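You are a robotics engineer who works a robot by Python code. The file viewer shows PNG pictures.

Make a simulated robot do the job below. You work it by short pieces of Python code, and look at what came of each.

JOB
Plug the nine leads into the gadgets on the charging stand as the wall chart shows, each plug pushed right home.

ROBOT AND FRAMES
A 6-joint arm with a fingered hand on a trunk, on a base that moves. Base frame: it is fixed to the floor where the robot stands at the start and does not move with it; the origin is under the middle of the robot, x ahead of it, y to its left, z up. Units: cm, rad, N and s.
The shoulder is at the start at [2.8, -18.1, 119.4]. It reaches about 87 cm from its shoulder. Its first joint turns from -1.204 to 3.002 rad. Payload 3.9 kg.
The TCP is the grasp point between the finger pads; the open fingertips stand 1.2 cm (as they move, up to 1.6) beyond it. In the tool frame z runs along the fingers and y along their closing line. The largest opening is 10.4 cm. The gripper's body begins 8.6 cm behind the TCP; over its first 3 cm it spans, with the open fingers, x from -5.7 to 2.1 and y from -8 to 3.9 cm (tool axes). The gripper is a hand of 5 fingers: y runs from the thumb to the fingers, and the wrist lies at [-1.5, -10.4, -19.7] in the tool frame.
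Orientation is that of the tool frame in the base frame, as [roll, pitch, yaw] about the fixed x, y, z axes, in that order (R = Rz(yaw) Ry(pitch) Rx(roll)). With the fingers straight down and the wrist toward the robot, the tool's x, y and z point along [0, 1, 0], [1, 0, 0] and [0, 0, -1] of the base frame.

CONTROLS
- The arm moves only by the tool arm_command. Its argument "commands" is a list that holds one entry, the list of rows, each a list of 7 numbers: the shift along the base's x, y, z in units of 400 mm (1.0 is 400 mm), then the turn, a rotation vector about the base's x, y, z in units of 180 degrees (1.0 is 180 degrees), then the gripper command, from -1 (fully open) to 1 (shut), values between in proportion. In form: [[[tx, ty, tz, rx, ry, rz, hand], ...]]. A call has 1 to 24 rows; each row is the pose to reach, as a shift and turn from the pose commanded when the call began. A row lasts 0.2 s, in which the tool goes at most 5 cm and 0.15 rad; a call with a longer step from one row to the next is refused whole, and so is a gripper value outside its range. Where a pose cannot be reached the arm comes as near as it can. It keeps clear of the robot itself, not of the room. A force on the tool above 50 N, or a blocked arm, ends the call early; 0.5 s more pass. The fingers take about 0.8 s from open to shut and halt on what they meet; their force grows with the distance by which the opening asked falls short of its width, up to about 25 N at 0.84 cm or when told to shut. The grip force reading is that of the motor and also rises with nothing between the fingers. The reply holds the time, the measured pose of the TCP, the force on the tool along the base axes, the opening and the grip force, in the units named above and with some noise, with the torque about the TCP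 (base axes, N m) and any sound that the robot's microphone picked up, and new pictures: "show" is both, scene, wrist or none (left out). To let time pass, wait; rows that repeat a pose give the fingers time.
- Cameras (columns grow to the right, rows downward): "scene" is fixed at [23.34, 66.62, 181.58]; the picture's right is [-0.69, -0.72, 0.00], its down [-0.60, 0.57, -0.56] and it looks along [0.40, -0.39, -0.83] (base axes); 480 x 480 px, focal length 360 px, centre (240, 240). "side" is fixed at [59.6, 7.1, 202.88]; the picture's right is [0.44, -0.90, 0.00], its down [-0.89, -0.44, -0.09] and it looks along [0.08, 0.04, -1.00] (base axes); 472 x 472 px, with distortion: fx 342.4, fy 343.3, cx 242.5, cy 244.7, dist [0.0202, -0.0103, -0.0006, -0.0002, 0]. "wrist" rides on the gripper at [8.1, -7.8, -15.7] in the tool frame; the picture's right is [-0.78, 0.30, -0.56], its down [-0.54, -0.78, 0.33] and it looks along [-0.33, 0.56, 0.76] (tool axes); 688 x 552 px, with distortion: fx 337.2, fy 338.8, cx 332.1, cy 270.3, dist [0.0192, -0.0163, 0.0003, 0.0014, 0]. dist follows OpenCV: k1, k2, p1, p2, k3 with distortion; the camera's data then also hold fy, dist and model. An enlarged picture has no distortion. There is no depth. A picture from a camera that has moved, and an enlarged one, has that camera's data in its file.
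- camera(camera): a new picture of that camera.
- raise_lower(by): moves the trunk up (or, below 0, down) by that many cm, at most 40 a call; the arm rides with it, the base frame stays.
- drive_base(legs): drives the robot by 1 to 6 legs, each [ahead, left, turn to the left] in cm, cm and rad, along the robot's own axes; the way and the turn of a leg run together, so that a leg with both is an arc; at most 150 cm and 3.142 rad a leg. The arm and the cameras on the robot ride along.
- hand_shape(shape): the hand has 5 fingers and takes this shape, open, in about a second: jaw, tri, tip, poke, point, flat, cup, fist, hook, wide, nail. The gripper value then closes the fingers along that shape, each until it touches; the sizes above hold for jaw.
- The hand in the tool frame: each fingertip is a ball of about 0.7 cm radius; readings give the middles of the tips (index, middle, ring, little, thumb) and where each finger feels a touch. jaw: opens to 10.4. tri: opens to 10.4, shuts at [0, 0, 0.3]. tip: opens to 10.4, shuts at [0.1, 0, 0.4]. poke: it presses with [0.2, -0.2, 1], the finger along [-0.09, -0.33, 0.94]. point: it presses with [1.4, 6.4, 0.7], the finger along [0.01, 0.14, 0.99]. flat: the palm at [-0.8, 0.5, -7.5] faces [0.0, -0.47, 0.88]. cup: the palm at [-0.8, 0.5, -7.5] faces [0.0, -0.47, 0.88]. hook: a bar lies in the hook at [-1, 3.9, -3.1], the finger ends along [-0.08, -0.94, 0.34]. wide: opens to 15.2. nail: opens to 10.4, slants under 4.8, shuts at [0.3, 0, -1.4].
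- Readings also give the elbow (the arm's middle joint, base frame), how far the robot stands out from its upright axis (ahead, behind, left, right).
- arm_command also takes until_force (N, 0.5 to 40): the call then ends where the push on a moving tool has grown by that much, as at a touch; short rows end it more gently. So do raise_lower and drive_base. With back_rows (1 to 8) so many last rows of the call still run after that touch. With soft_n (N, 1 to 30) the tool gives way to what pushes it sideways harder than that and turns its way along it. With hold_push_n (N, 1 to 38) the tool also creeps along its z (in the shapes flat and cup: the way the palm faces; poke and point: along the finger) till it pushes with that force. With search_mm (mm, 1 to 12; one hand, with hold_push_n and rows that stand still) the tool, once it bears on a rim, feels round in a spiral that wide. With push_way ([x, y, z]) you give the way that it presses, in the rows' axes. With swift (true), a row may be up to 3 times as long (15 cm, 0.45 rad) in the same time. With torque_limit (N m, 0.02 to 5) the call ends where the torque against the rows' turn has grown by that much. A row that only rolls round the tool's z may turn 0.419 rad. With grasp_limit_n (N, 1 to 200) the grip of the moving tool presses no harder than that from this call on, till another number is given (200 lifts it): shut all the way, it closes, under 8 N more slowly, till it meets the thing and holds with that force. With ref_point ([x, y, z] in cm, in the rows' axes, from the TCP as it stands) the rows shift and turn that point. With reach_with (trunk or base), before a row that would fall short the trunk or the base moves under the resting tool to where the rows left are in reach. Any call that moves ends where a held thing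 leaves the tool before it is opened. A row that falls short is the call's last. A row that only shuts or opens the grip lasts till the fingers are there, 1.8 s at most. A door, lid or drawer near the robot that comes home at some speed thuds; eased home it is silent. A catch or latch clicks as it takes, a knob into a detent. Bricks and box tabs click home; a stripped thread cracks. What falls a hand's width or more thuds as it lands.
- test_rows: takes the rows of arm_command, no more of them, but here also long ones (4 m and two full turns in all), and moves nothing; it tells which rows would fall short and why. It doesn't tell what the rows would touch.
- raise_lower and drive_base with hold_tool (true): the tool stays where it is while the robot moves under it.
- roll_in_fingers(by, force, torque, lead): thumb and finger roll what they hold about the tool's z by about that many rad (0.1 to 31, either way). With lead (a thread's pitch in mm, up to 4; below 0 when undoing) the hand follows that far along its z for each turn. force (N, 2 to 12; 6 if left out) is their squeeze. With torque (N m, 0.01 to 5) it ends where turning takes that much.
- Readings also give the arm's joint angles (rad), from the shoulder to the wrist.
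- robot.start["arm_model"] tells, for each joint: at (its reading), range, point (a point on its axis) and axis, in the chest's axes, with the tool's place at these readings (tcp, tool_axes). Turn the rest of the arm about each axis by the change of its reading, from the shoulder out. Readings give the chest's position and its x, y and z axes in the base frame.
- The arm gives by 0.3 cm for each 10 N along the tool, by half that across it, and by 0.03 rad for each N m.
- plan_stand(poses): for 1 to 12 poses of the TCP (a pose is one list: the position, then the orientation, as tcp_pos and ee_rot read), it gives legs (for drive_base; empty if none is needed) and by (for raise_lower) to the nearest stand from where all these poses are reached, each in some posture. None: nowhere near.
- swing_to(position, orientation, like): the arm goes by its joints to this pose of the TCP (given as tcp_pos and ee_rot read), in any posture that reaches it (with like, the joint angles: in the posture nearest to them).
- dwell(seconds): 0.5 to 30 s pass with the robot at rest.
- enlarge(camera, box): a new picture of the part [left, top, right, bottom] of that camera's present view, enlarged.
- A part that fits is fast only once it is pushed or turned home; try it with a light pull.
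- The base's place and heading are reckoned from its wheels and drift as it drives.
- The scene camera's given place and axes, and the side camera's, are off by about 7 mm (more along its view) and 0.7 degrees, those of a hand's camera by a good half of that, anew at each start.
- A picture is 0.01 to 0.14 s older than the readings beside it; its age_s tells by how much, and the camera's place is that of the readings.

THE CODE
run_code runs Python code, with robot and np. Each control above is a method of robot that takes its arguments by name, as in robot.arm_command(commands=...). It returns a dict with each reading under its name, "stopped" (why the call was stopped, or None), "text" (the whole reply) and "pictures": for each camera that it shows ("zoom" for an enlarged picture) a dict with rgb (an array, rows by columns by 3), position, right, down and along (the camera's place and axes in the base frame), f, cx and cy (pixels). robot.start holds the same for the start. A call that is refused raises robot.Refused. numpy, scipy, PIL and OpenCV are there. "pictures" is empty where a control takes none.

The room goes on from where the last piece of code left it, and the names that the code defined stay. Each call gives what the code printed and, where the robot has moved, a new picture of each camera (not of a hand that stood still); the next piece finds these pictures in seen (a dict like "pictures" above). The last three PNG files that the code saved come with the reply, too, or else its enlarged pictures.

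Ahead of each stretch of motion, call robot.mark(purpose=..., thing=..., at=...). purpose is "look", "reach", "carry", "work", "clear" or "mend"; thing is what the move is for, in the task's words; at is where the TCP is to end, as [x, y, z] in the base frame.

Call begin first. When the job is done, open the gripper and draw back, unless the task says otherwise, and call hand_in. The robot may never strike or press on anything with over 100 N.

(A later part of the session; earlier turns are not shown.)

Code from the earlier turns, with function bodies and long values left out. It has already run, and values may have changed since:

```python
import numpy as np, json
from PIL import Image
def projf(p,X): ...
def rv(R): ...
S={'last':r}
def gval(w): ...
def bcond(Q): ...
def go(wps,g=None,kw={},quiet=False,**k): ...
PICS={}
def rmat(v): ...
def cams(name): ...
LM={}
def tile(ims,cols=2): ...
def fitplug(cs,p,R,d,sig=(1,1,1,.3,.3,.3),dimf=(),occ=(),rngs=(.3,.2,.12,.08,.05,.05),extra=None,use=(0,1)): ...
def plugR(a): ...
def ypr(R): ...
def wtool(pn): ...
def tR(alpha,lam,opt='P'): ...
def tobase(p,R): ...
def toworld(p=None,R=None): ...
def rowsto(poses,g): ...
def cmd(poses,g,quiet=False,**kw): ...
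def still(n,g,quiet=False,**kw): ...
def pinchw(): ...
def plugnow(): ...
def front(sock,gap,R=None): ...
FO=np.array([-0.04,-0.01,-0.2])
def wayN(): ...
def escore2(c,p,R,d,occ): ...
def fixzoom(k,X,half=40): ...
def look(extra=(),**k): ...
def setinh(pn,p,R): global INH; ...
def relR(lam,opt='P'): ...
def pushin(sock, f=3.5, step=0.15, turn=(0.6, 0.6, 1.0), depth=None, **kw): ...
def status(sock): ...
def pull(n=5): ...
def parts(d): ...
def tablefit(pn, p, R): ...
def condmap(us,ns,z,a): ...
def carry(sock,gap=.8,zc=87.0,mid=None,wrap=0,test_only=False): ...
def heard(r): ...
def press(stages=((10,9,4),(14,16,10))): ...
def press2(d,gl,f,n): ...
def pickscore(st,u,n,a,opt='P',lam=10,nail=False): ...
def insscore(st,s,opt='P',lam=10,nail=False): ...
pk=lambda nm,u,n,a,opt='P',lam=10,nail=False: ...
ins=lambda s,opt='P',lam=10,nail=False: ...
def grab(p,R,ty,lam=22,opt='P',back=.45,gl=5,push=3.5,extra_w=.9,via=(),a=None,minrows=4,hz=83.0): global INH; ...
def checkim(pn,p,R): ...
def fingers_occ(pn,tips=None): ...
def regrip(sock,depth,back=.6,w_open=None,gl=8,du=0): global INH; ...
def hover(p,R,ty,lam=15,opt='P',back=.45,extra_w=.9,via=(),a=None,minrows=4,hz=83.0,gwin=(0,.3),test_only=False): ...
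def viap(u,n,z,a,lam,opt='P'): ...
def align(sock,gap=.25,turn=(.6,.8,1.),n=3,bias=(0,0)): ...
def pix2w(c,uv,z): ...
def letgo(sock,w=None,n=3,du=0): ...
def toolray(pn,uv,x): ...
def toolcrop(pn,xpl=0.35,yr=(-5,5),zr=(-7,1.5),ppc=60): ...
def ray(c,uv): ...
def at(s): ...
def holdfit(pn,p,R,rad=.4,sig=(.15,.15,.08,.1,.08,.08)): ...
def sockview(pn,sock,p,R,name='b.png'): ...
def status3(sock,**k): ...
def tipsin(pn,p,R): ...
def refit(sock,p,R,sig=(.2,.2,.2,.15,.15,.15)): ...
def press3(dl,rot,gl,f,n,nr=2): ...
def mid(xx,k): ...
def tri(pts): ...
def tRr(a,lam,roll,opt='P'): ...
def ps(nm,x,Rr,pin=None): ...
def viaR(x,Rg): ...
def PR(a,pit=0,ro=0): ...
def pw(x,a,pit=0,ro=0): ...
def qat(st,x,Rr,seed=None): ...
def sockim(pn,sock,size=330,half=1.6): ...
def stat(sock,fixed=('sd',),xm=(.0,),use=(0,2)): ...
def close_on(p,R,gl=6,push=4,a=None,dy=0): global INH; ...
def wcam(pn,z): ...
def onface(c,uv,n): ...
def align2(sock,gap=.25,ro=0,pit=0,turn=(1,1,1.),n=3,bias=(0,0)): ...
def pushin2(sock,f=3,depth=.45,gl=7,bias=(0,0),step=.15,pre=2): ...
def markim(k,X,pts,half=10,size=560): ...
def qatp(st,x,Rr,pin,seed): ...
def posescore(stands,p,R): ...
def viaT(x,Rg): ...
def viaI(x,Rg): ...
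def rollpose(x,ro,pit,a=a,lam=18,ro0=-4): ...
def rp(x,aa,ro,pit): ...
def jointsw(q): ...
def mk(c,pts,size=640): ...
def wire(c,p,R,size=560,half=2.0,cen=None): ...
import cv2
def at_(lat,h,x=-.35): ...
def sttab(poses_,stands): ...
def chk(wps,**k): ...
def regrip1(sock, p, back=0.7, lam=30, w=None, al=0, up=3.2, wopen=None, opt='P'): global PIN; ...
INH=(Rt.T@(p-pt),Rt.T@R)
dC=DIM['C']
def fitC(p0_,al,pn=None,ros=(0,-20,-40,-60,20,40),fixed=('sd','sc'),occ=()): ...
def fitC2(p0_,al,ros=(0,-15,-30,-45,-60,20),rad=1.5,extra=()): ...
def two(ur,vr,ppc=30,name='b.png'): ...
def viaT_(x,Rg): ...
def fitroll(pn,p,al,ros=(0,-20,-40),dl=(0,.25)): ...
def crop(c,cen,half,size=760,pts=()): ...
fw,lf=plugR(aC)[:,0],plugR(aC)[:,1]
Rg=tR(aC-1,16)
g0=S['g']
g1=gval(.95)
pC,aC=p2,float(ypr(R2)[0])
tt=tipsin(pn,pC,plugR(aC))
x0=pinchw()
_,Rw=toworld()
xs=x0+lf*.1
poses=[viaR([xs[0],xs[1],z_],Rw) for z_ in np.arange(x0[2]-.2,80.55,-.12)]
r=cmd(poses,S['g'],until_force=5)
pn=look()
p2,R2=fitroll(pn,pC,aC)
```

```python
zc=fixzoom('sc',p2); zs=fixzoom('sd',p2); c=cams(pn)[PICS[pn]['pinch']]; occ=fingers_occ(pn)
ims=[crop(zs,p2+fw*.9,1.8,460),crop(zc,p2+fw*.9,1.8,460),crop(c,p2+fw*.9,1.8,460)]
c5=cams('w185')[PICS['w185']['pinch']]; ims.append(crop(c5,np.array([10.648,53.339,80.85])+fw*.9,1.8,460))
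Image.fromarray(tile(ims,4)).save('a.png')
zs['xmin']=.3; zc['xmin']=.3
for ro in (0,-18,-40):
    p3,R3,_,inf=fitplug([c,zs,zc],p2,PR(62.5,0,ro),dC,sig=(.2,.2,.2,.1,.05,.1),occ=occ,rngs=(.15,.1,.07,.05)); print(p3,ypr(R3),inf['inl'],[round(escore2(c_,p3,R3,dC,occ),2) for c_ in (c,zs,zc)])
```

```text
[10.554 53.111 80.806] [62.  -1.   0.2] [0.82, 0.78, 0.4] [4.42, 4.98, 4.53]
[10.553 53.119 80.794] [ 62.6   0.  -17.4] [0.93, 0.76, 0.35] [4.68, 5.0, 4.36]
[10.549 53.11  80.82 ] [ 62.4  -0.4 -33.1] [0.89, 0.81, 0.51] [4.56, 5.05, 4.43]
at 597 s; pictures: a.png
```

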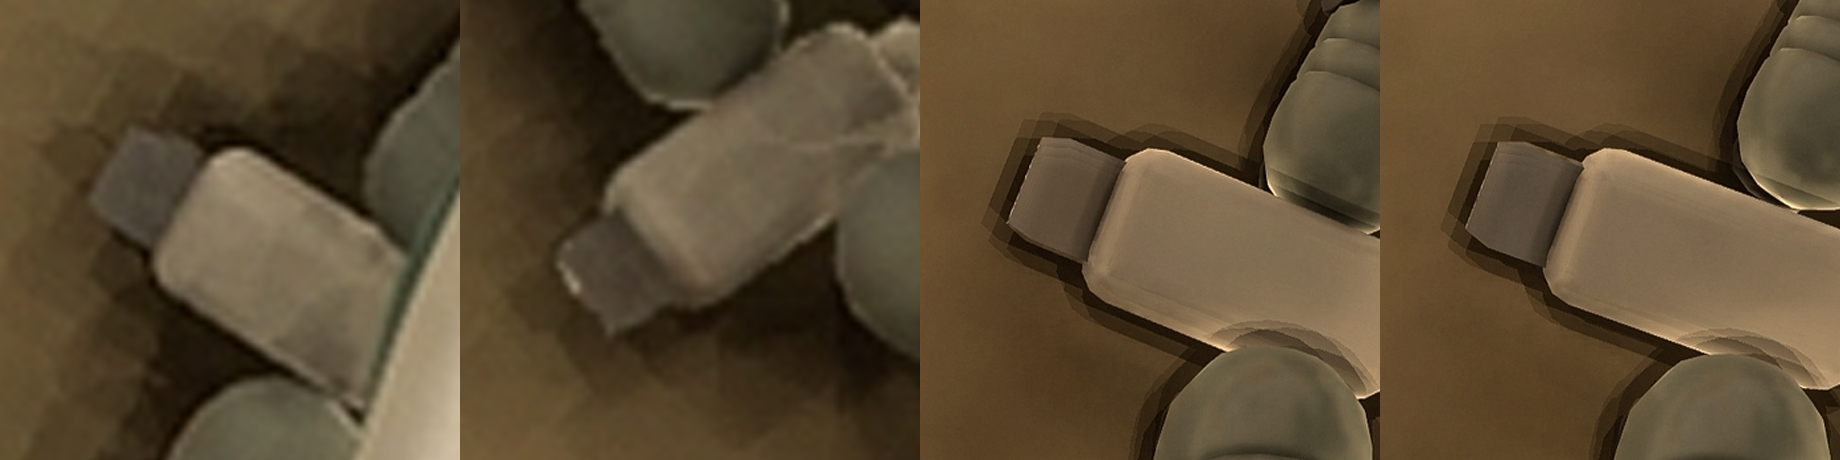

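```python
for lam in (22,26,30):
    Rg=tR(60,lam); xa=p2-fw*.8
    wps=[viaR([xa[0],xa[1],82.1],Rg),viaR([xa[0],xa[1],80.9],Rg)]
    print(lam); Q=chk(wps)
print(LM['s_PIN']['X'],LM['s_OUT']['X'])
```

```text
22
rows 2 err 0.0001 margin 0.57 min|j6| 0.36 maxstep 0.08 end [-0.558  0.785  1.658  0.442 -0.363  1.002]
cond [-0.23 -0.19 -0.18] q2min 0.76 body 0.70
every row is in reach
fingertips at the last pose, as now bent (base frame): [[54.2, 8.5, 80.5], [52.2, 6.4, 83.2], [51.7, 4.7, 83.4], [51.4, 3.5, 83.6], [51.6, 8.9, 80.7]]
26
rows 2 err 0.0001 margin 0.56 min|j6| 0.30 maxstep 0.15 end [-0.565  0.802  1.642  0.57  -0.296  0.936]
cond [-0.23 -0.18 -0.15] q2min 0.76 body 0.70
every row is in reach
fingertips at the last pose, as now bent (base frame): [[54.2, 8.6, 80.5], [52.2, 6.3, 83.1], [51.6, 4.6, 83.1], [51.3, 3.3, 83.2], [51.6, 8.9, 80.7]]
30
rows 3 err 0.0000 margin 0.55 min|j6| 0.24 maxstep 0.22 end [-0.569  0.821  1.629  0.749 -0.239  0.823]
cond [-0.23 -0.19 -0.13 -0.13] q2min 0.76 body 0.70
every row is in reach
fingertips at the last pose, as now bent (base frame): [[54.2, 8.6, 80.5], [52.2, 6.1, 82.9], [51.6, 4.4, 82.8], [51.3, 3.1, 82.9], [51.6, 8.9, 80.7]]
[22.176 83.124 84.251] [25.276 83.119 84.249]
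at 597 s; pictures: scene, wrist, side
```

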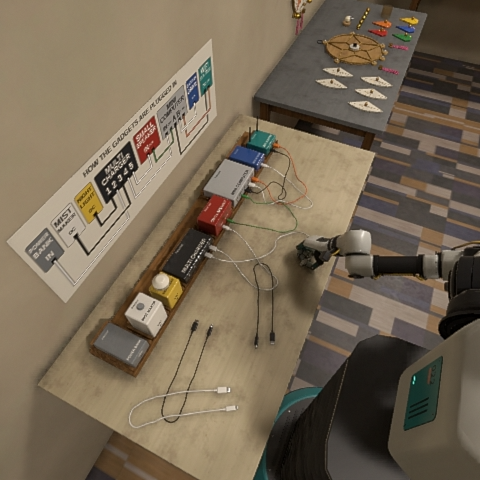

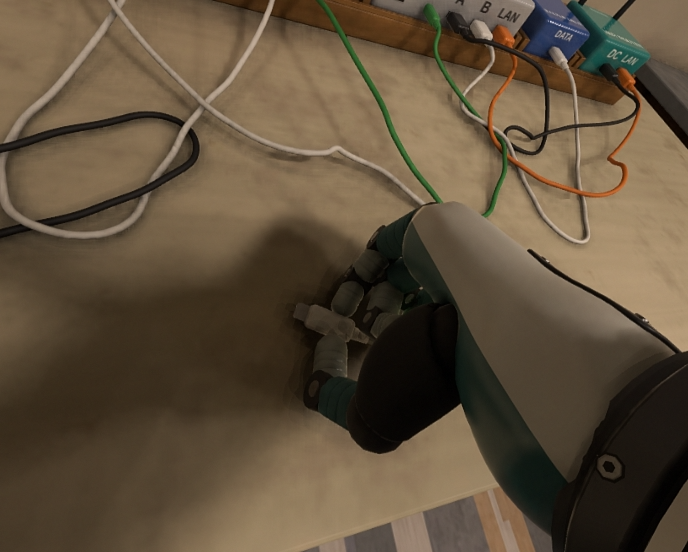

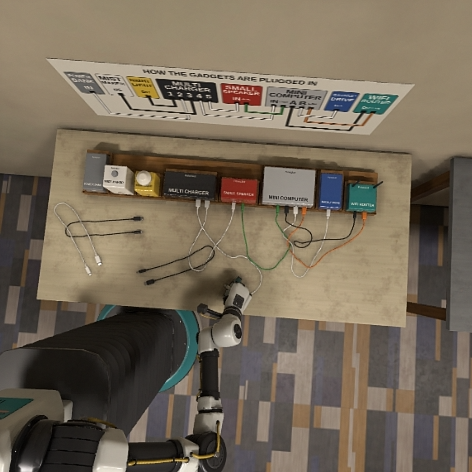

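```python
pC,aC=p2,float(ypr(R2)[0]); fw,lf=plugR(aC)[:,0],plugR(aC)[:,1]
x0=pinchw(); _,Rw=toworld(); Rg=tR(aC-1,24); g0=gval(1.55); g1=gval(1.04)
xs=x0+lf*.12-fw*.42+[0,0,1.15]; Rm=rmat(rv(Rg@Rw.T)*.5)@Rw
r=cmd([viaR(x0,Rw),viaR(x0+[0,0,.5],Rw),viaR((x0+xs)/2+[0,0,.45],Rm),viaR(xs,Rg),viaR(xs,Rg),viaR(xs,Rg)],[g0,g0,g0,g0,g1,g1]); print(r['fingertips'])
pn=look(); p2,R2=fitroll(pn,pC,aC,ros=(-40,-20,0),dl=(0,))
```

```text
t 599.2 tcp [10.604 52.294 80.45 ] F [ 0.3   -0.332  0.4  ] w 1.2 gf 0.1 q [-0.625  0.846  1.712  0.424 -0.325  1.089] stop None
    ['mean force: [0.11, -0.19, 0.12]', "joints allow a turn about the tool's z of: [2.793, -0.175]"]
[[0.25, 1.29, -1.36], [-0.92, -0.4, -4.73], [-2.39, -0.74, -5.62], [-3.59, -0.77, -6.29], [0.26, -1.25, -1.49]]
w189 n 10 jit [-0.078 -0.006  0.003 -0.    -0.001  0.001] tool [10.671 52.761 80.43 ]
5.03 [10.425 53.036 80.848] [ 64.7  -1.3 -39.7] [0.95]
4.61 [10.454 53.109 80.67 ] [65.3 -0.3 -0.8] [0.84]
4.5 [10.441 53.073 80.76 ] [ 65.   -1.  -16.8] [0.9]
tips [-0.851 -1.116  1.088 -0.742  1.421  1.224]
at 599 s; pictures: scene, wrist, side, a.png
```

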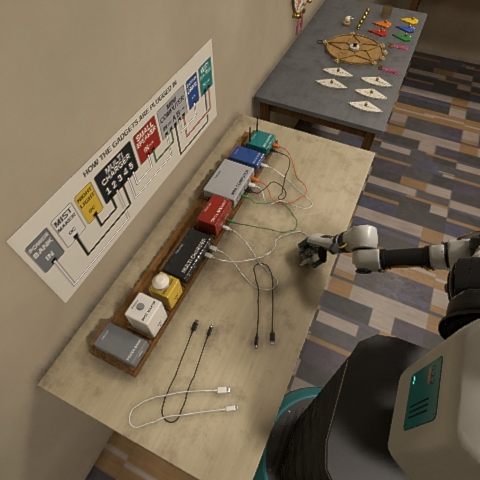

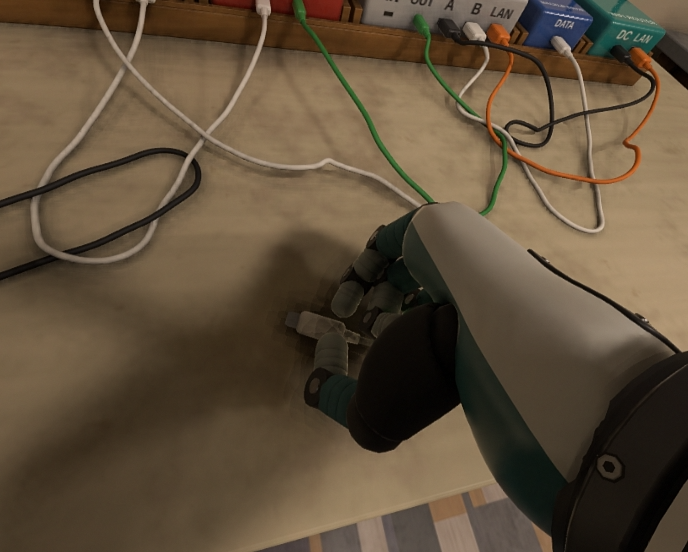

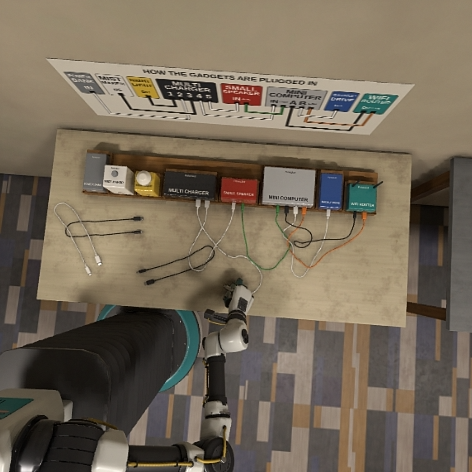

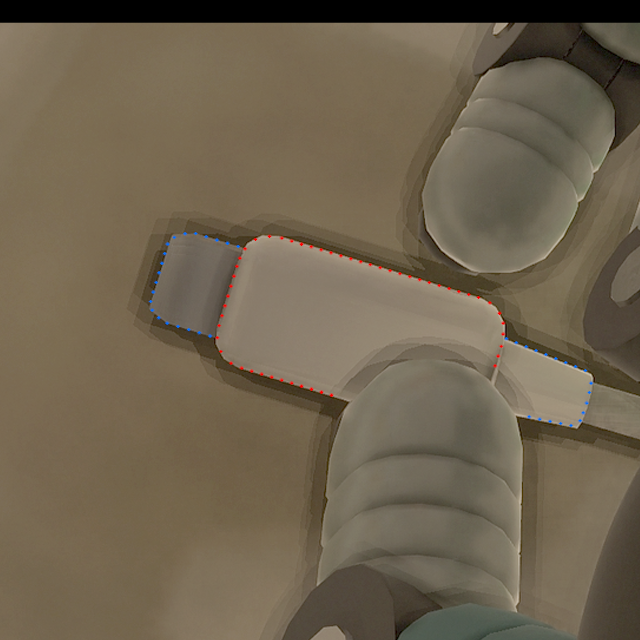

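```python
pC,aC=p2,float(ypr(R2)[0]); fw,lf=plugR(aC)[:,0],plugR(aC)[:,1]
x0=pinchw(); _,Rw=toworld(); xs=x0+lf*.14; print(x0)
poses=[viaR([xs[0],xs[1],z_],Rw) for z_ in np.linspace(x0[2]-.2,80.85,10)]
r=cmd(poses,S['g'],until_force=9); print(pinchw(),r['fingertips'])
pn=look(); p2,R2=fitroll(pn,pC,aC)
c=cams(pn)[PICS[pn]['pinch']]; Image.fromarray(tile([crop(fixzoom('sd',p2),p2+fw*.9,1.8,460),crop(c,p2+fw*.9,1.8,460)],2)).save('b.png')
```

```text
[10.89  52.48  82.122]
t 601.6 tcp [10.661 52.304 79.43 ] F [ 1.204 -1.866  5.5  ] w 1.16 gf 0.1 q [-0.59   0.806  1.679  0.482 -0.323  0.988] stop None
    ['touch: [[-0.08, 1.41, -0.86], -, -, -, [-0.12, -1.11, -0.92]]', "joints allow a turn about the tool's z of: [2.793, 0.0]"]
[10.949 52.481 81.1  ] [[0.25, 1.29, -1.36], [-0.92, -0.4, -4.73], [-2.56, -0.71, -5.55], [-3.59, -0.77, -6.29], [0.29, -1.46, -1.5]]
w190 n 6 jit [ 0.147  0.072  0.001 -0.     0.     0.   ] tool [10.802 52.819 79.352]
4.71 [10.469 52.957 80.84 ] [ 64.8  -1.5 -40. ] [0.91]
4.69 [10.468 52.956 80.843] [ 64.9  -1.4 -39.9] [0.89]
4.64 [10.486 52.984 80.765] [ 64.9  -1.1 -18.3] [0.92]
4.63 [10.485 52.984 80.765] [ 64.9  -1.  -18. ] [0.9]
tips [-0.872 -1.269  0.024 -0.731  1.477  0.168]
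at 602 s; pictures: scene, wrist, side, a.png, b.png
```

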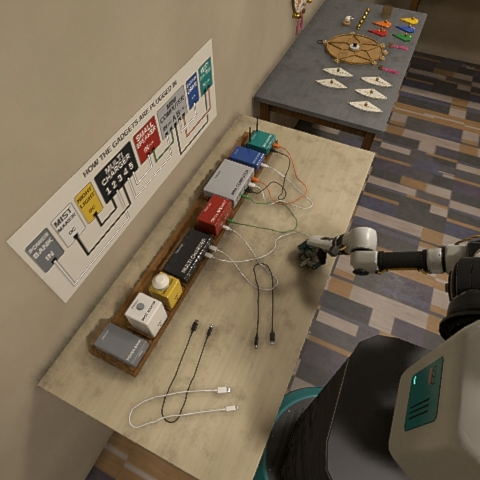

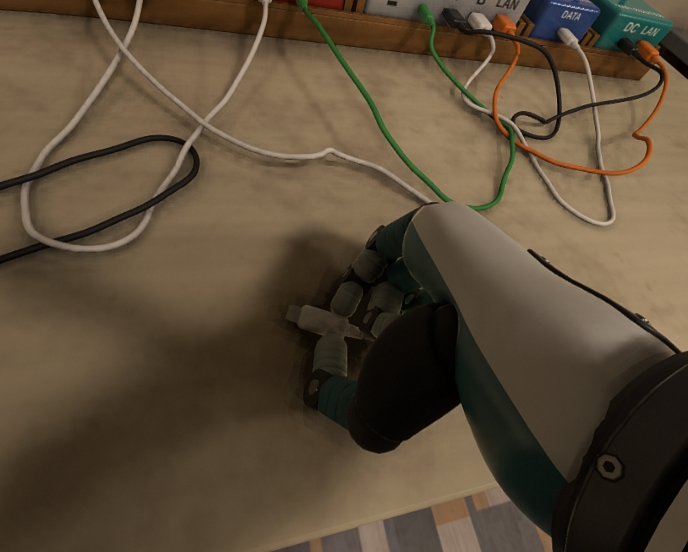

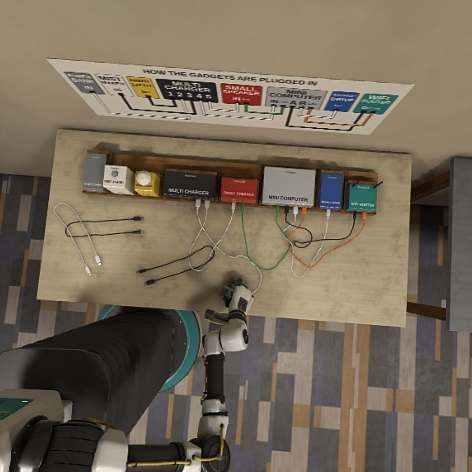

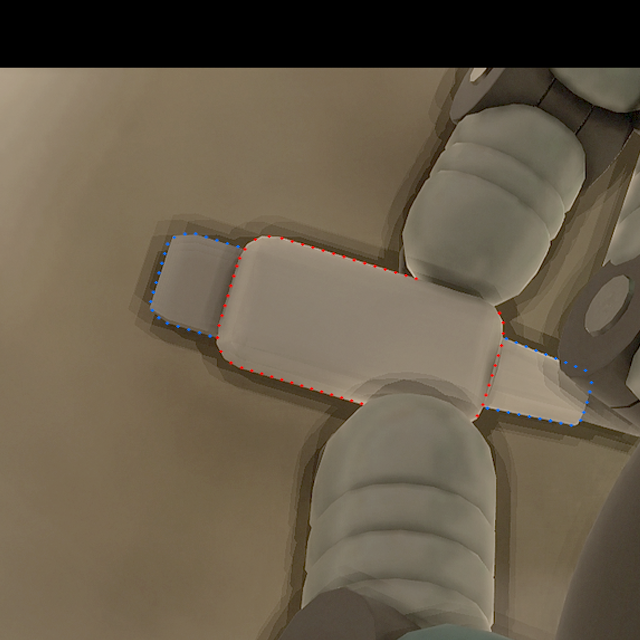

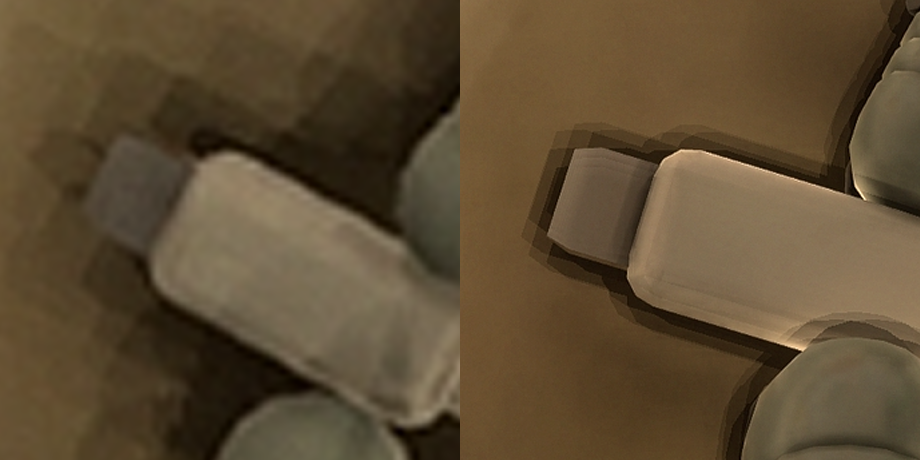

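```python
pC,aC=p2,float(ypr(R2)[0]); fw,lf=plugR(aC)[:,0],plugR(aC)[:,1]
pt0,Rt0=toworld(); TH=np.array(r['fingertips'][4])+FO; piv=pt0+Rt0@TH+[0,0,.12]
def rolled(deg,piv=piv,Rt0=Rt0,TH=TH):
    Rg=rmat(np.radians(deg)*fw)@Rt0; return tobase(piv-Rg@TH,Rg)
Q=chk([rolled(-8),rolled(-16)])
g0=gval(1.55); g1=gval(1.02)
r=cmd([rolled(0),rolled(-5),rolled(-11),rolled(-16),rolled(-16),rolled(-16),rolled(-16)],[g0,g0,g0,g0,g1,g1,g1],hold_push_n=1.5,push_way=[0,0,-1]); print(r['fingertips'])
pn=look(); p2,R2=fitroll(pn,pC,aC)
c=cams(pn)[PICS[pn]['pinch']]; Image.fromarray(tile([crop(fixzoom('sd',p2),p2,2.6,460),crop(fixzoom('sc',p2),p2,2.6,460)],2)).save('b.png')
```

```text
rows 3 err 0.1169 margin 0.56 min|j6| 0.03 maxstep 0.79 end [-0.551  0.676  1.407 -0.454  0.074  1.697]
cond [-0.17 -0.13  0.05  0.07] q2min 0.68 body 0.62
would fall short: row 2, 3 (row 2: the arm can't take that pose from this posture; short by 0.2 cm and 0.052 rad; another posture of the arm reaches the last pose; with reach_with the robot looks for a place from which the rows are in reach)
fingertips at the 
t 602.8 tcp [10.692 52.41  79.68 ] F [ 0.179 -1.466  3.5  ] w 1.75 gf 0.0 q [-0.609  0.728  1.569 -0.061 -0.103  1.395] stop None
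    ['touch: [-, -, -, -, [-0.21, -1.89, -0.73]]', "out of reach, approached as far as the arm can: row 3 (row 3: the arm can't take that pose from this posture; short by 0.1 cm and 0.035 rad)", "joints allow a turn about the tool's z of: [2.618, -5.76]"]
[[0.33, 1.57, -1.45], [-0.92, -0.4, -4.73], [-2.56, -0.71, -5.55], [-3.59, -0.77, -6.29], [0.23, -1.59, -1.58]]
w191 n 16 jit [-0.165 -0.006 -0.003 -0.    -0.001  0.   ] tool [10.806 52.934 79.61 ]
5.02 [10.331 52.814 80.862] [ 66.   -2.6 -40.4] [0.97]
5.02 [10.332 52.816 80.859] [ 66.   -2.5 -40.5] [0.98]
4.78 [10.35  52.857 80.789] [ 66.4  -2.1 -21.5] [0.89]
4.68 [10.353 52.868 80.773] [ 66.7  -1.7 -18.9] [0.89]
tips [-0.902 -1.56   0.59  -0.792  1.576  0.187]
at 603 s; pictures: scene, wrist, side, a.png, b.png
```

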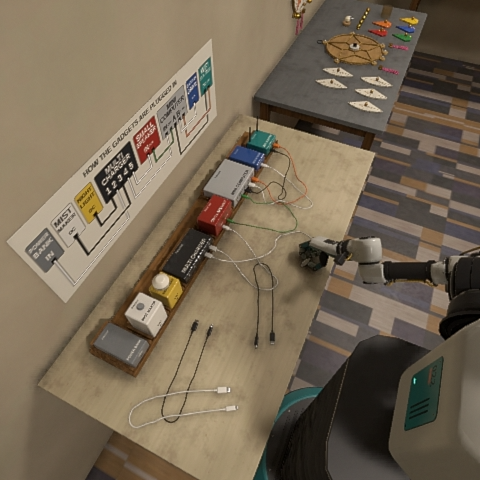

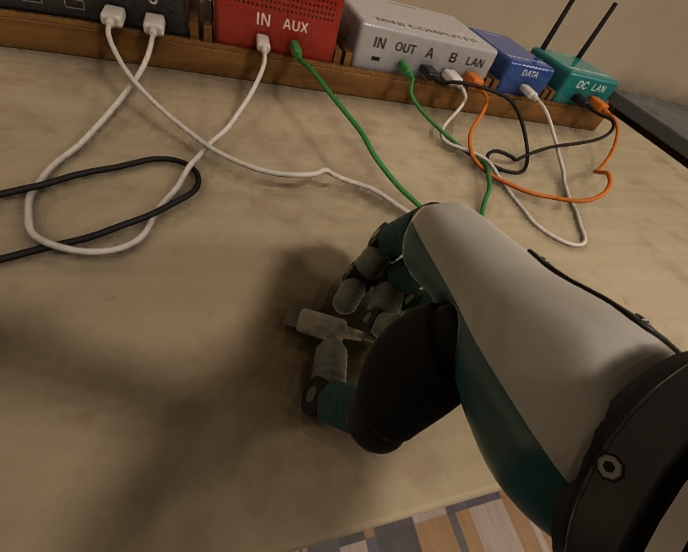

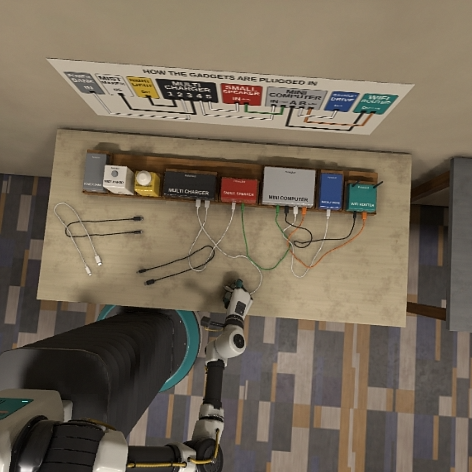

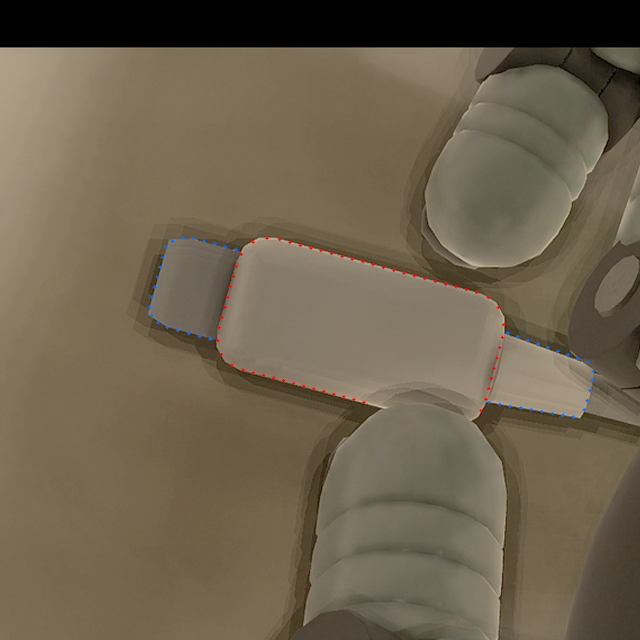

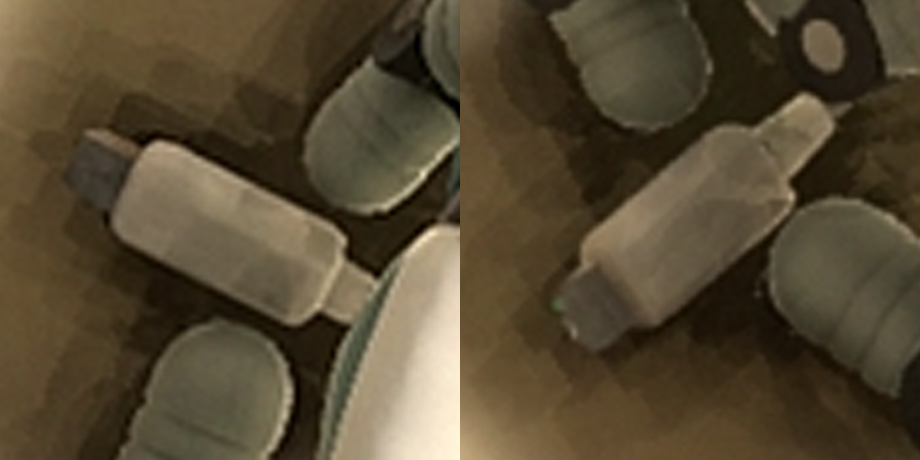

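```python
pC,aC=p2,float(ypr(R2)[0]); fw,lf=plugR(aC)[:,0],plugR(aC)[:,1]
r=still(3,gval(1.0),hold_push_n=1.5,push_way=[0,0,-1]); print(r['fingertips'])
pn=look(); p2,R2=fitroll(pn,pC,aC)
pt1,Rt1=toworld(); print('hand roll now',np.degrees(np.arcsin(-Rt1[2,1])),'before',np.degrees(np.arcsin(-Rt0[2,1])))
c=cams(pn)[PICS[pn]['pinch']]; Image.fromarray(tile([crop(fixzoom('sd',p2),p2,2.6,460),crop(fixzoom('sc',p2),p2,2.6,460)],2)).save('b.png')
```

```text
t 604.1 tcp [10.732 52.513 79.65 ] F [ 0.409 -0.052  1.4  ] w 1.07 gf 2.6 q [-0.609  0.724  1.562 -0.093 -0.096  1.422] stop None
    ['mean force: [-0.18, -0.21, 0.88]', 'touch: [[0.17, 0.59, -1.24], -, -, -, [0.2, -0.64, -1.17]]', "joints allow a turn about the tool's z of: [2.618, -5.76]"]
[[0.28, 1.15, -1.39], [-0.86, -0.36, -5.25], [-2.51, -0.68, -5.97], [-3.58, -0.61, -6.58], [0.27, -1.3, -1.62]]
w192 n 17 jit [-0.083  0.057  0.002 -0.     0.    -0.   ] tool [10.706 52.965 79.604]
4.76 [10.307 52.899 80.858] [ 66.7  -1.9 -40.5] [0.98]
4.72 [10.308 52.902 80.855] [ 66.7  -1.8 -40.3] [0.96]
4.6 [10.348 53.003 80.688] [68.2  0.5 -3.5] [0.85]
4.6 [10.347 53.002 80.691] [68.1  0.3 -3.5] [0.85]
tips [-0.861 -1.061  0.451 -0.732  1.39   0.276]
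hand roll now -8.849912425288409 before 0.007068770548345554
at 604 s; pictures: scene, wrist, side, a.png, b.png
```

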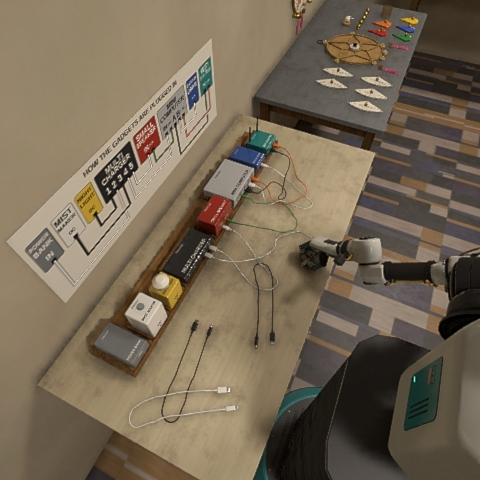

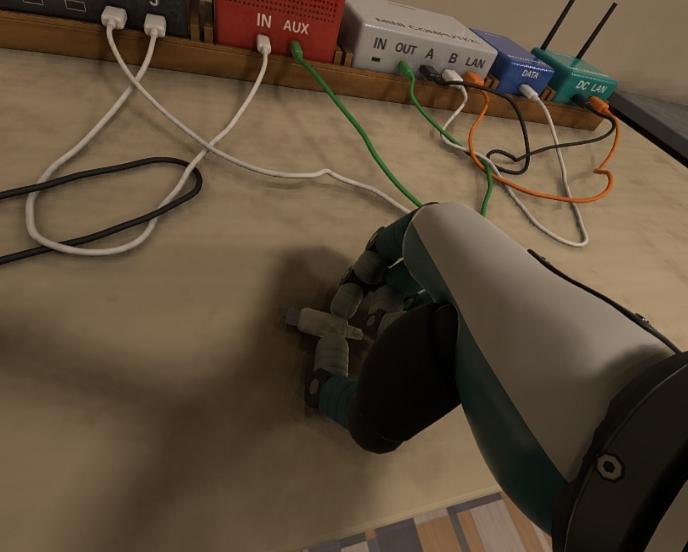

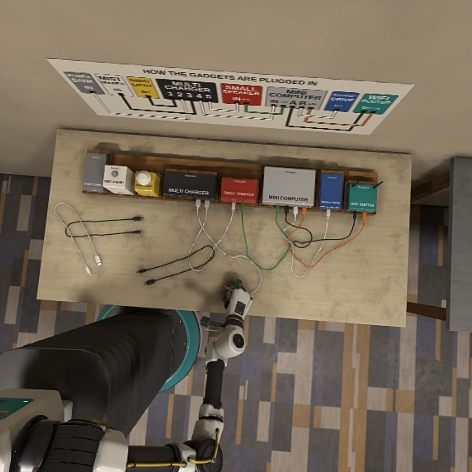

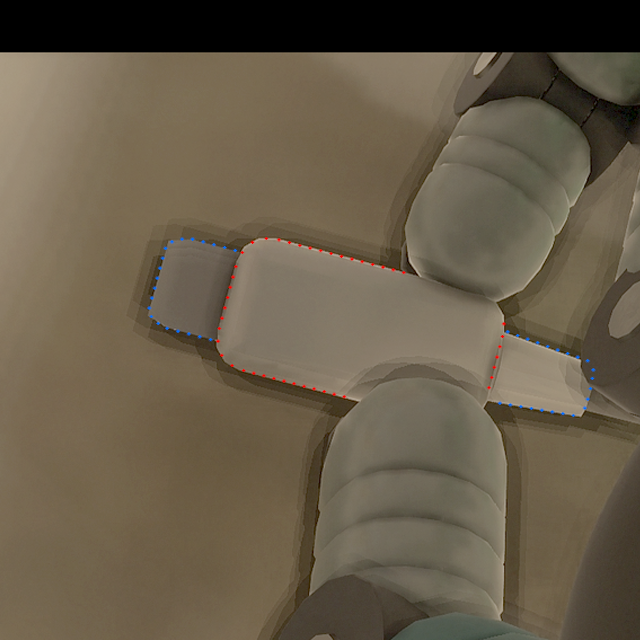

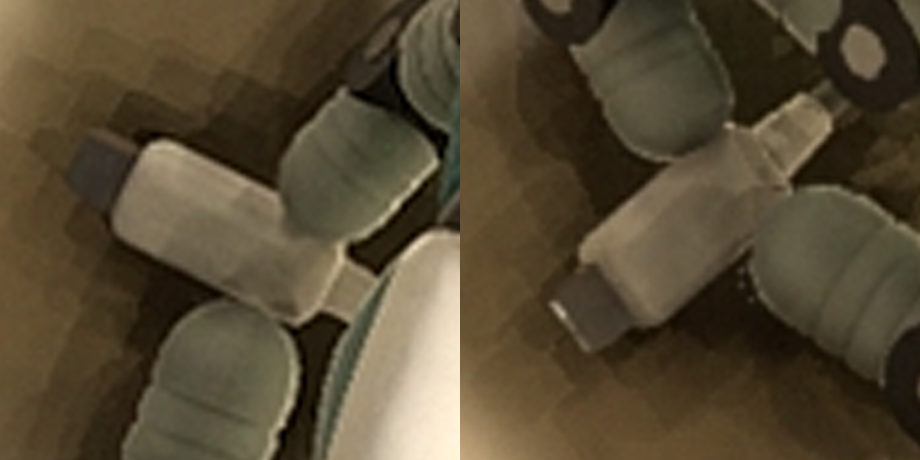

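```python
pC,aC=p2,float(ypr(R2)[0]); fw,lf=plugR(aC)[:,0],plugR(aC)[:,1]
TH1=np.array(r['fingertips'][4])+FO; piv1=pt1+Rt1@TH1; wv=rv(Rt0@Rt1.T)
poses=[]
for k_,dz_ in ((.15,0),(.35,-.03),(.6,-.06),(.85,-.1),(1.1,-.12),(1.15,-.12)):
    Rg=rmat(wv*k_)@Rt1; poses.append(tobase(piv1+[0,0,dz_]-Rg@TH1,Rg))
t_=robot.test_rows(commands=[rowsto(poses,S['g'])])['text']; print(t_[:120]); assert t_.startswith('every')
r=cmd(poses,S['g'],hold_push_n=5,push_way=[0,0,-1]); print(r['fingertips'])
pn=look(); p2,R2=fitroll(pn,pC,aC)
c=cams(pn)[PICS[pn]['pinch']]; Image.fromarray(tile([crop(fixzoom('sd',p2),p2,2.6,460),crop(fixzoom('sc',p2),p2,2.6,460)],2)).save('b.png')
```

```text
every row is in reach
fingertips at the last pose, as now bent (base frame): [[53.6, 8.7, 80.6], [51.8, 6.4, 83.7], [51.
t 605.9 tcp [10.562 52.214 79.34 ] F [1.036 0.454 4.7  ] w 1.09 gf 3.0 q [-0.588  0.81   1.684  0.499 -0.34   0.974] stop None
    ['touch: [[-0.02, 1.19, -1.02], -, -, -, [0.19, -0.82, -1.17]]', "joints allow a turn about the tool's z of: [2.793, 0.0]"]
[[0.28, 1.15, -1.39], [-0.78, -0.43, -5.14], [-2.53, -0.6, -5.83], [-3.57, -0.79, -6.49], [0.27, -1.3, -1.62]]
w193 n 6 jit [ 0.091  0.067 -0.041 -0.     0.002  0.   ] tool [10.756 52.894 79.343]
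4.6 [10.46  53.008 80.842] [ 66.2  -1.2 -39.9] [0.97]
4.59 [10.459 53.009 80.841] [ 66.3  -1.  -40. ] [0.93]
4.5 [10.475 53.037 80.761] [ 66.4  -0.5 -17.3] [0.89]
4.46 [10.475 53.035 80.763] [ 66.4  -0.5 -17.3] [0.89]
tips [-0.829 -1.137  0.039 -0.735  1.311  0.275]
at 606 s; pictures: scene, wrist, side, a.png, b.png
```

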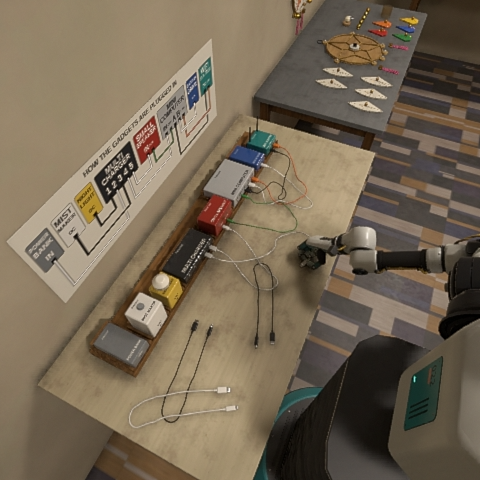

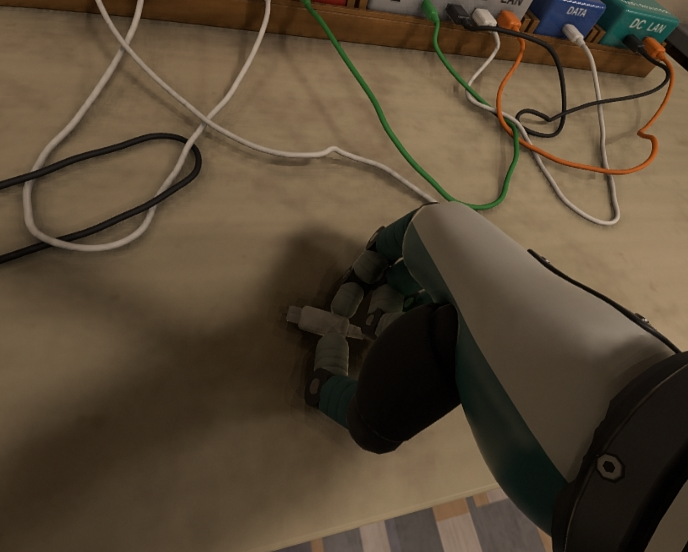

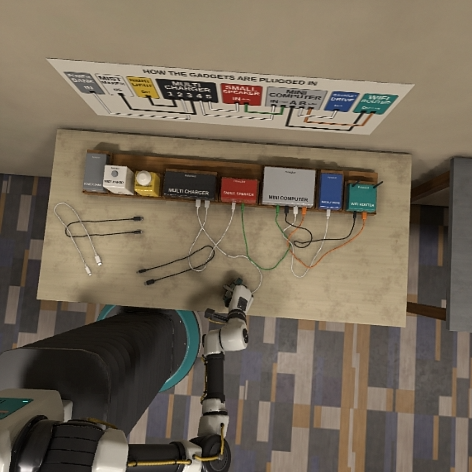

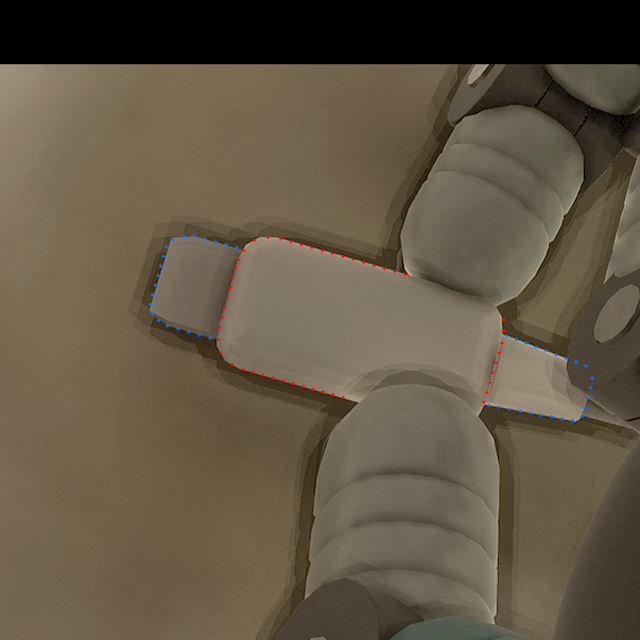

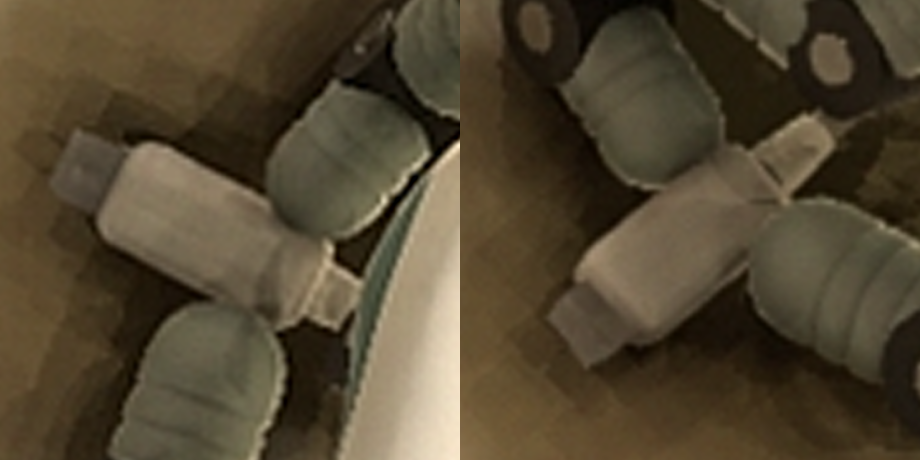

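```python
def edgeim(c,p,R,d_,size=520,half=2.0,gain=True,lines=True):
    cen=p+R[:,0]*.6; uv0=projf(c,np.array([cen]))[0]; s_=np.linalg.norm(projf(c,np.array([cen+np.array(c['right'])]))[0]-uv0); h=half*s_
    k=size/(2*h); M=np.array([[k,0,-k*(uv0[0]-h)],[0,k,-k*(uv0[1]-h)]]); g=cv2.warpAffine(c['rgb'].astype(np.float32).mean(2),M,(size,size),flags=cv2.INTER_CUBIC)
    uvp=(projf(c,np.array([p]))[0]-uv0+h)*k; m_=g[int(uvp[1]),int(uvp[0])]
    im=np.repeat(np.clip((g-m_)*7+150,0,255)[...,None],3,2).astype(np.uint8).copy()
    if lines:
        for y_,z_,col in ((d_['w']/2-d_['r'],d_['h']/2,(255,0,0)),(-d_['w']/2+d_['r'],d_['h']/2,(255,0,0)),(d_['w']/2,d_['h']/2-d_['r'],(0,120,255))):
            for u_,v_ in projf(c,p+np.c_[np.linspace(-.2,1.1,12),np.full(12,y_),np.full(12,z_)]@R.T): cv2.circle(im,(int(k*(u_-uv0[0]+h)),int(k*(v_-uv0[1]+h))),1,col,-1)
    return im
ims=[]
for ro in (0,-12,-24):
    p3,R3,_,inf=fitplug([c],p2,PR(66.3,0,ro),dC,sig=(.2,.2,.2,.004,.05,.1),occ=fingers_occ(pn),rngs=(.15,.1,.07,.05)); print(p3,ypr(R3),inf['inl']); ims.append(edgeim(c,p3,R3,dC))
c9=cams('w189')[PICS['w189']['pinch']]; ims.append(edgeim(c9,np.array([10.425,53.036,80.848]),PR(64.7,1.3,-39.7),dC))
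c2=cams('w182')[PICS['w182']['pinch']]; ims.append(edgeim(c2,np.array([10.986,53.809,80.655]),PR(54.7,1.4,.7),dC))
ims.append(edgeim(c,p3,R3,dC,lines=False))
Image.fromarray(tile(ims,3)).save('a.png')
```

```text
[10.467 53.018 80.81 ] [66.1 -1.3 -0. ] [0.9]
[10.459 53.009 80.84 ] [ 66.7  -0.2 -12. ] [0.91]
[10.47  53.025 80.809] [ 65.5  -1.8 -24. ] [0.85]
at 606 s; pictures: a.png
```

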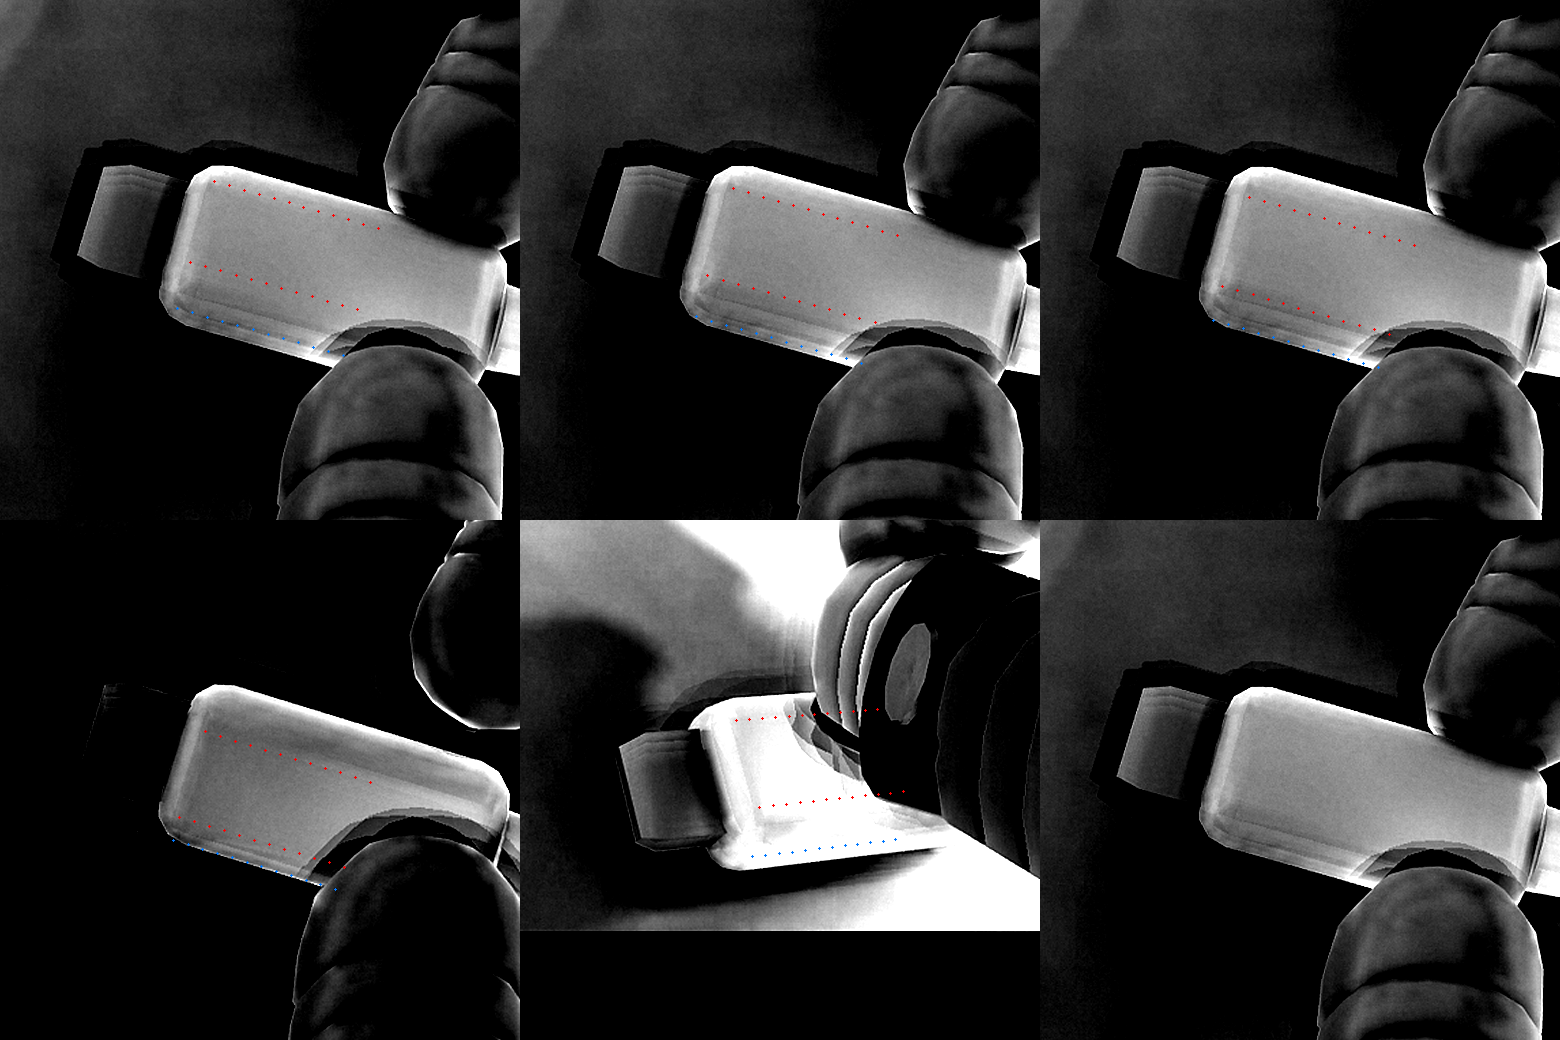

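```python
p3,R3,_,inf=fitplug([c],p2,PR(66.3,0,-15),dC,sig=(.2,.2,.2,.004,.05,.1),occ=fingers_occ(pn),rngs=(.15,.1,.07,.05),extra=lambda p,R:(p[2]-80.75)/.04); print(p3,ypr(R3)); setinh(pn,p3,R3); S['ty']='C'
r=still(2,1.0,grasp_limit_n=6.5,hold_push_n=3,push_way=[0,0,-1]); print(r['fingertips'])
robot.mark(purpose='carry',thing='small plug of the white lead to the mini computer IN',at=list(map(float,pw(front('PIN',.8),0)[0])))
p,R=plugnow(); a0=float(ypr(R)[0])
wps=[pw(p+[0,.1,1.2],a0-1,0,-13),pw(p+[1,2.5,3],a0-10,0,-8)]
Q=chk(wps,vmax=2); assert bcond(Q).max()<-.08
r=go(wps,1.0,vmax=2); print(r['fingertips'])
pn=look(); c=cams(pn)[PICS[pn]['pinch']]; p,R=plugnow(); occ=fingers_occ(pn); pt,Rt=wtool(pn); ims=[]
for dro in (10,0,-12):
    p4,R4,_,inf=fitplug([c],p,R@rmat(np.radians([dro,0,0])),dC,sig=(.2,.2,.2,.004,.08,.1),occ=occ,rngs=(.2,.15,.1,.07,.05),extra=lambda p,R:((Rt.T@(p-pt))[2]-INH[0][2])/.08); print(p4,ypr(R4),inf['inl'],Rt.T@(p4-pt)); ims.append(edgeim(c,p4,R4,dC))
Image.fromarray(tile(ims,3)).save('a.png')
```

```text
[10.475 53.034 80.77 ] [ 66.4  -0.8 -15. ]
t 606.8 tcp [10.581 52.153 79.33 ] F [1.073 0.547 2.6  ] w 1.02 gf 6.6 q [-0.59   0.812  1.686  0.497 -0.337  0.979] stop None
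    ['mean force: [1.3, -0.21, 3.72]', 'touch: [[0.22, 0.87, -1.01], -, -, -, [0.32, -0.7, -1.51]]', "joints allow a turn about the tool's z of: [2.793, 0.0]"]
[[0.44, 1.16, -1.42], [-0.76, -0.33, -5.78], [-2.52, -0.47, -6.54], [-3.68, -0.45, -6.96], [0.31, -1.21, -1.63]]
rows 3 err 0.0000 margin 0.54 min|j6| 0.33 maxstep 0.18 end [-0.539  0.895  1.737  0.521 -0.545  1.225]
cond [-0.17 -0.17 -0.2  -0.22] q2min 0.81 body 0.75
every row is in reach
fingertips at the last pose, as now bent (base frame): [[56.2, 8.6, 83.5], [54.4, 6.2, 87.2], [53.7, 4.5, 87.2], [53.3, 3.2, 87.2], [53.9, 9.1, 84.0]]
t 607.9 tcp [11.414 54.479 82.36 ] F [0.611 0.191 0.1  ] w 1.01 gf 2.8 q [-0.548  0.902  1.756  0.518 -0.557  1.237] stop None
    ['touch: [[0.28, 0.56, -1.19], -, -, -, [0.16, -0.76, -1.34]]', "joints allow a turn about the tool's z of: [1.92, -0.349]"]
[[0.3, 1.12, -1.48], [-0.78, -0.32, -5.49], [-2.5, -0.67, -6.21], [-3.71, -0.74, -6.69], [0.23, -1.33, -1.6]]
w194 n 0 jit [0. 0. 0. 0. 0. 0.] tool [11.438 54.795 82.219]
[11.262 55.087 83.624] [57.3 -0.2  2.7] [0.96] [ 0.859 -0.086 -1.159]
[11.262 55.088 83.632] [57.8  0.7 -7.3] [0.94] [ 0.863 -0.087 -1.166]
[11.257 55.075 83.692] [ 59.4   6.3 -19.5] [0.95] [ 0.883 -0.108 -1.22 ]
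at 608 s; pictures: scene, wrist, side, a.png
```

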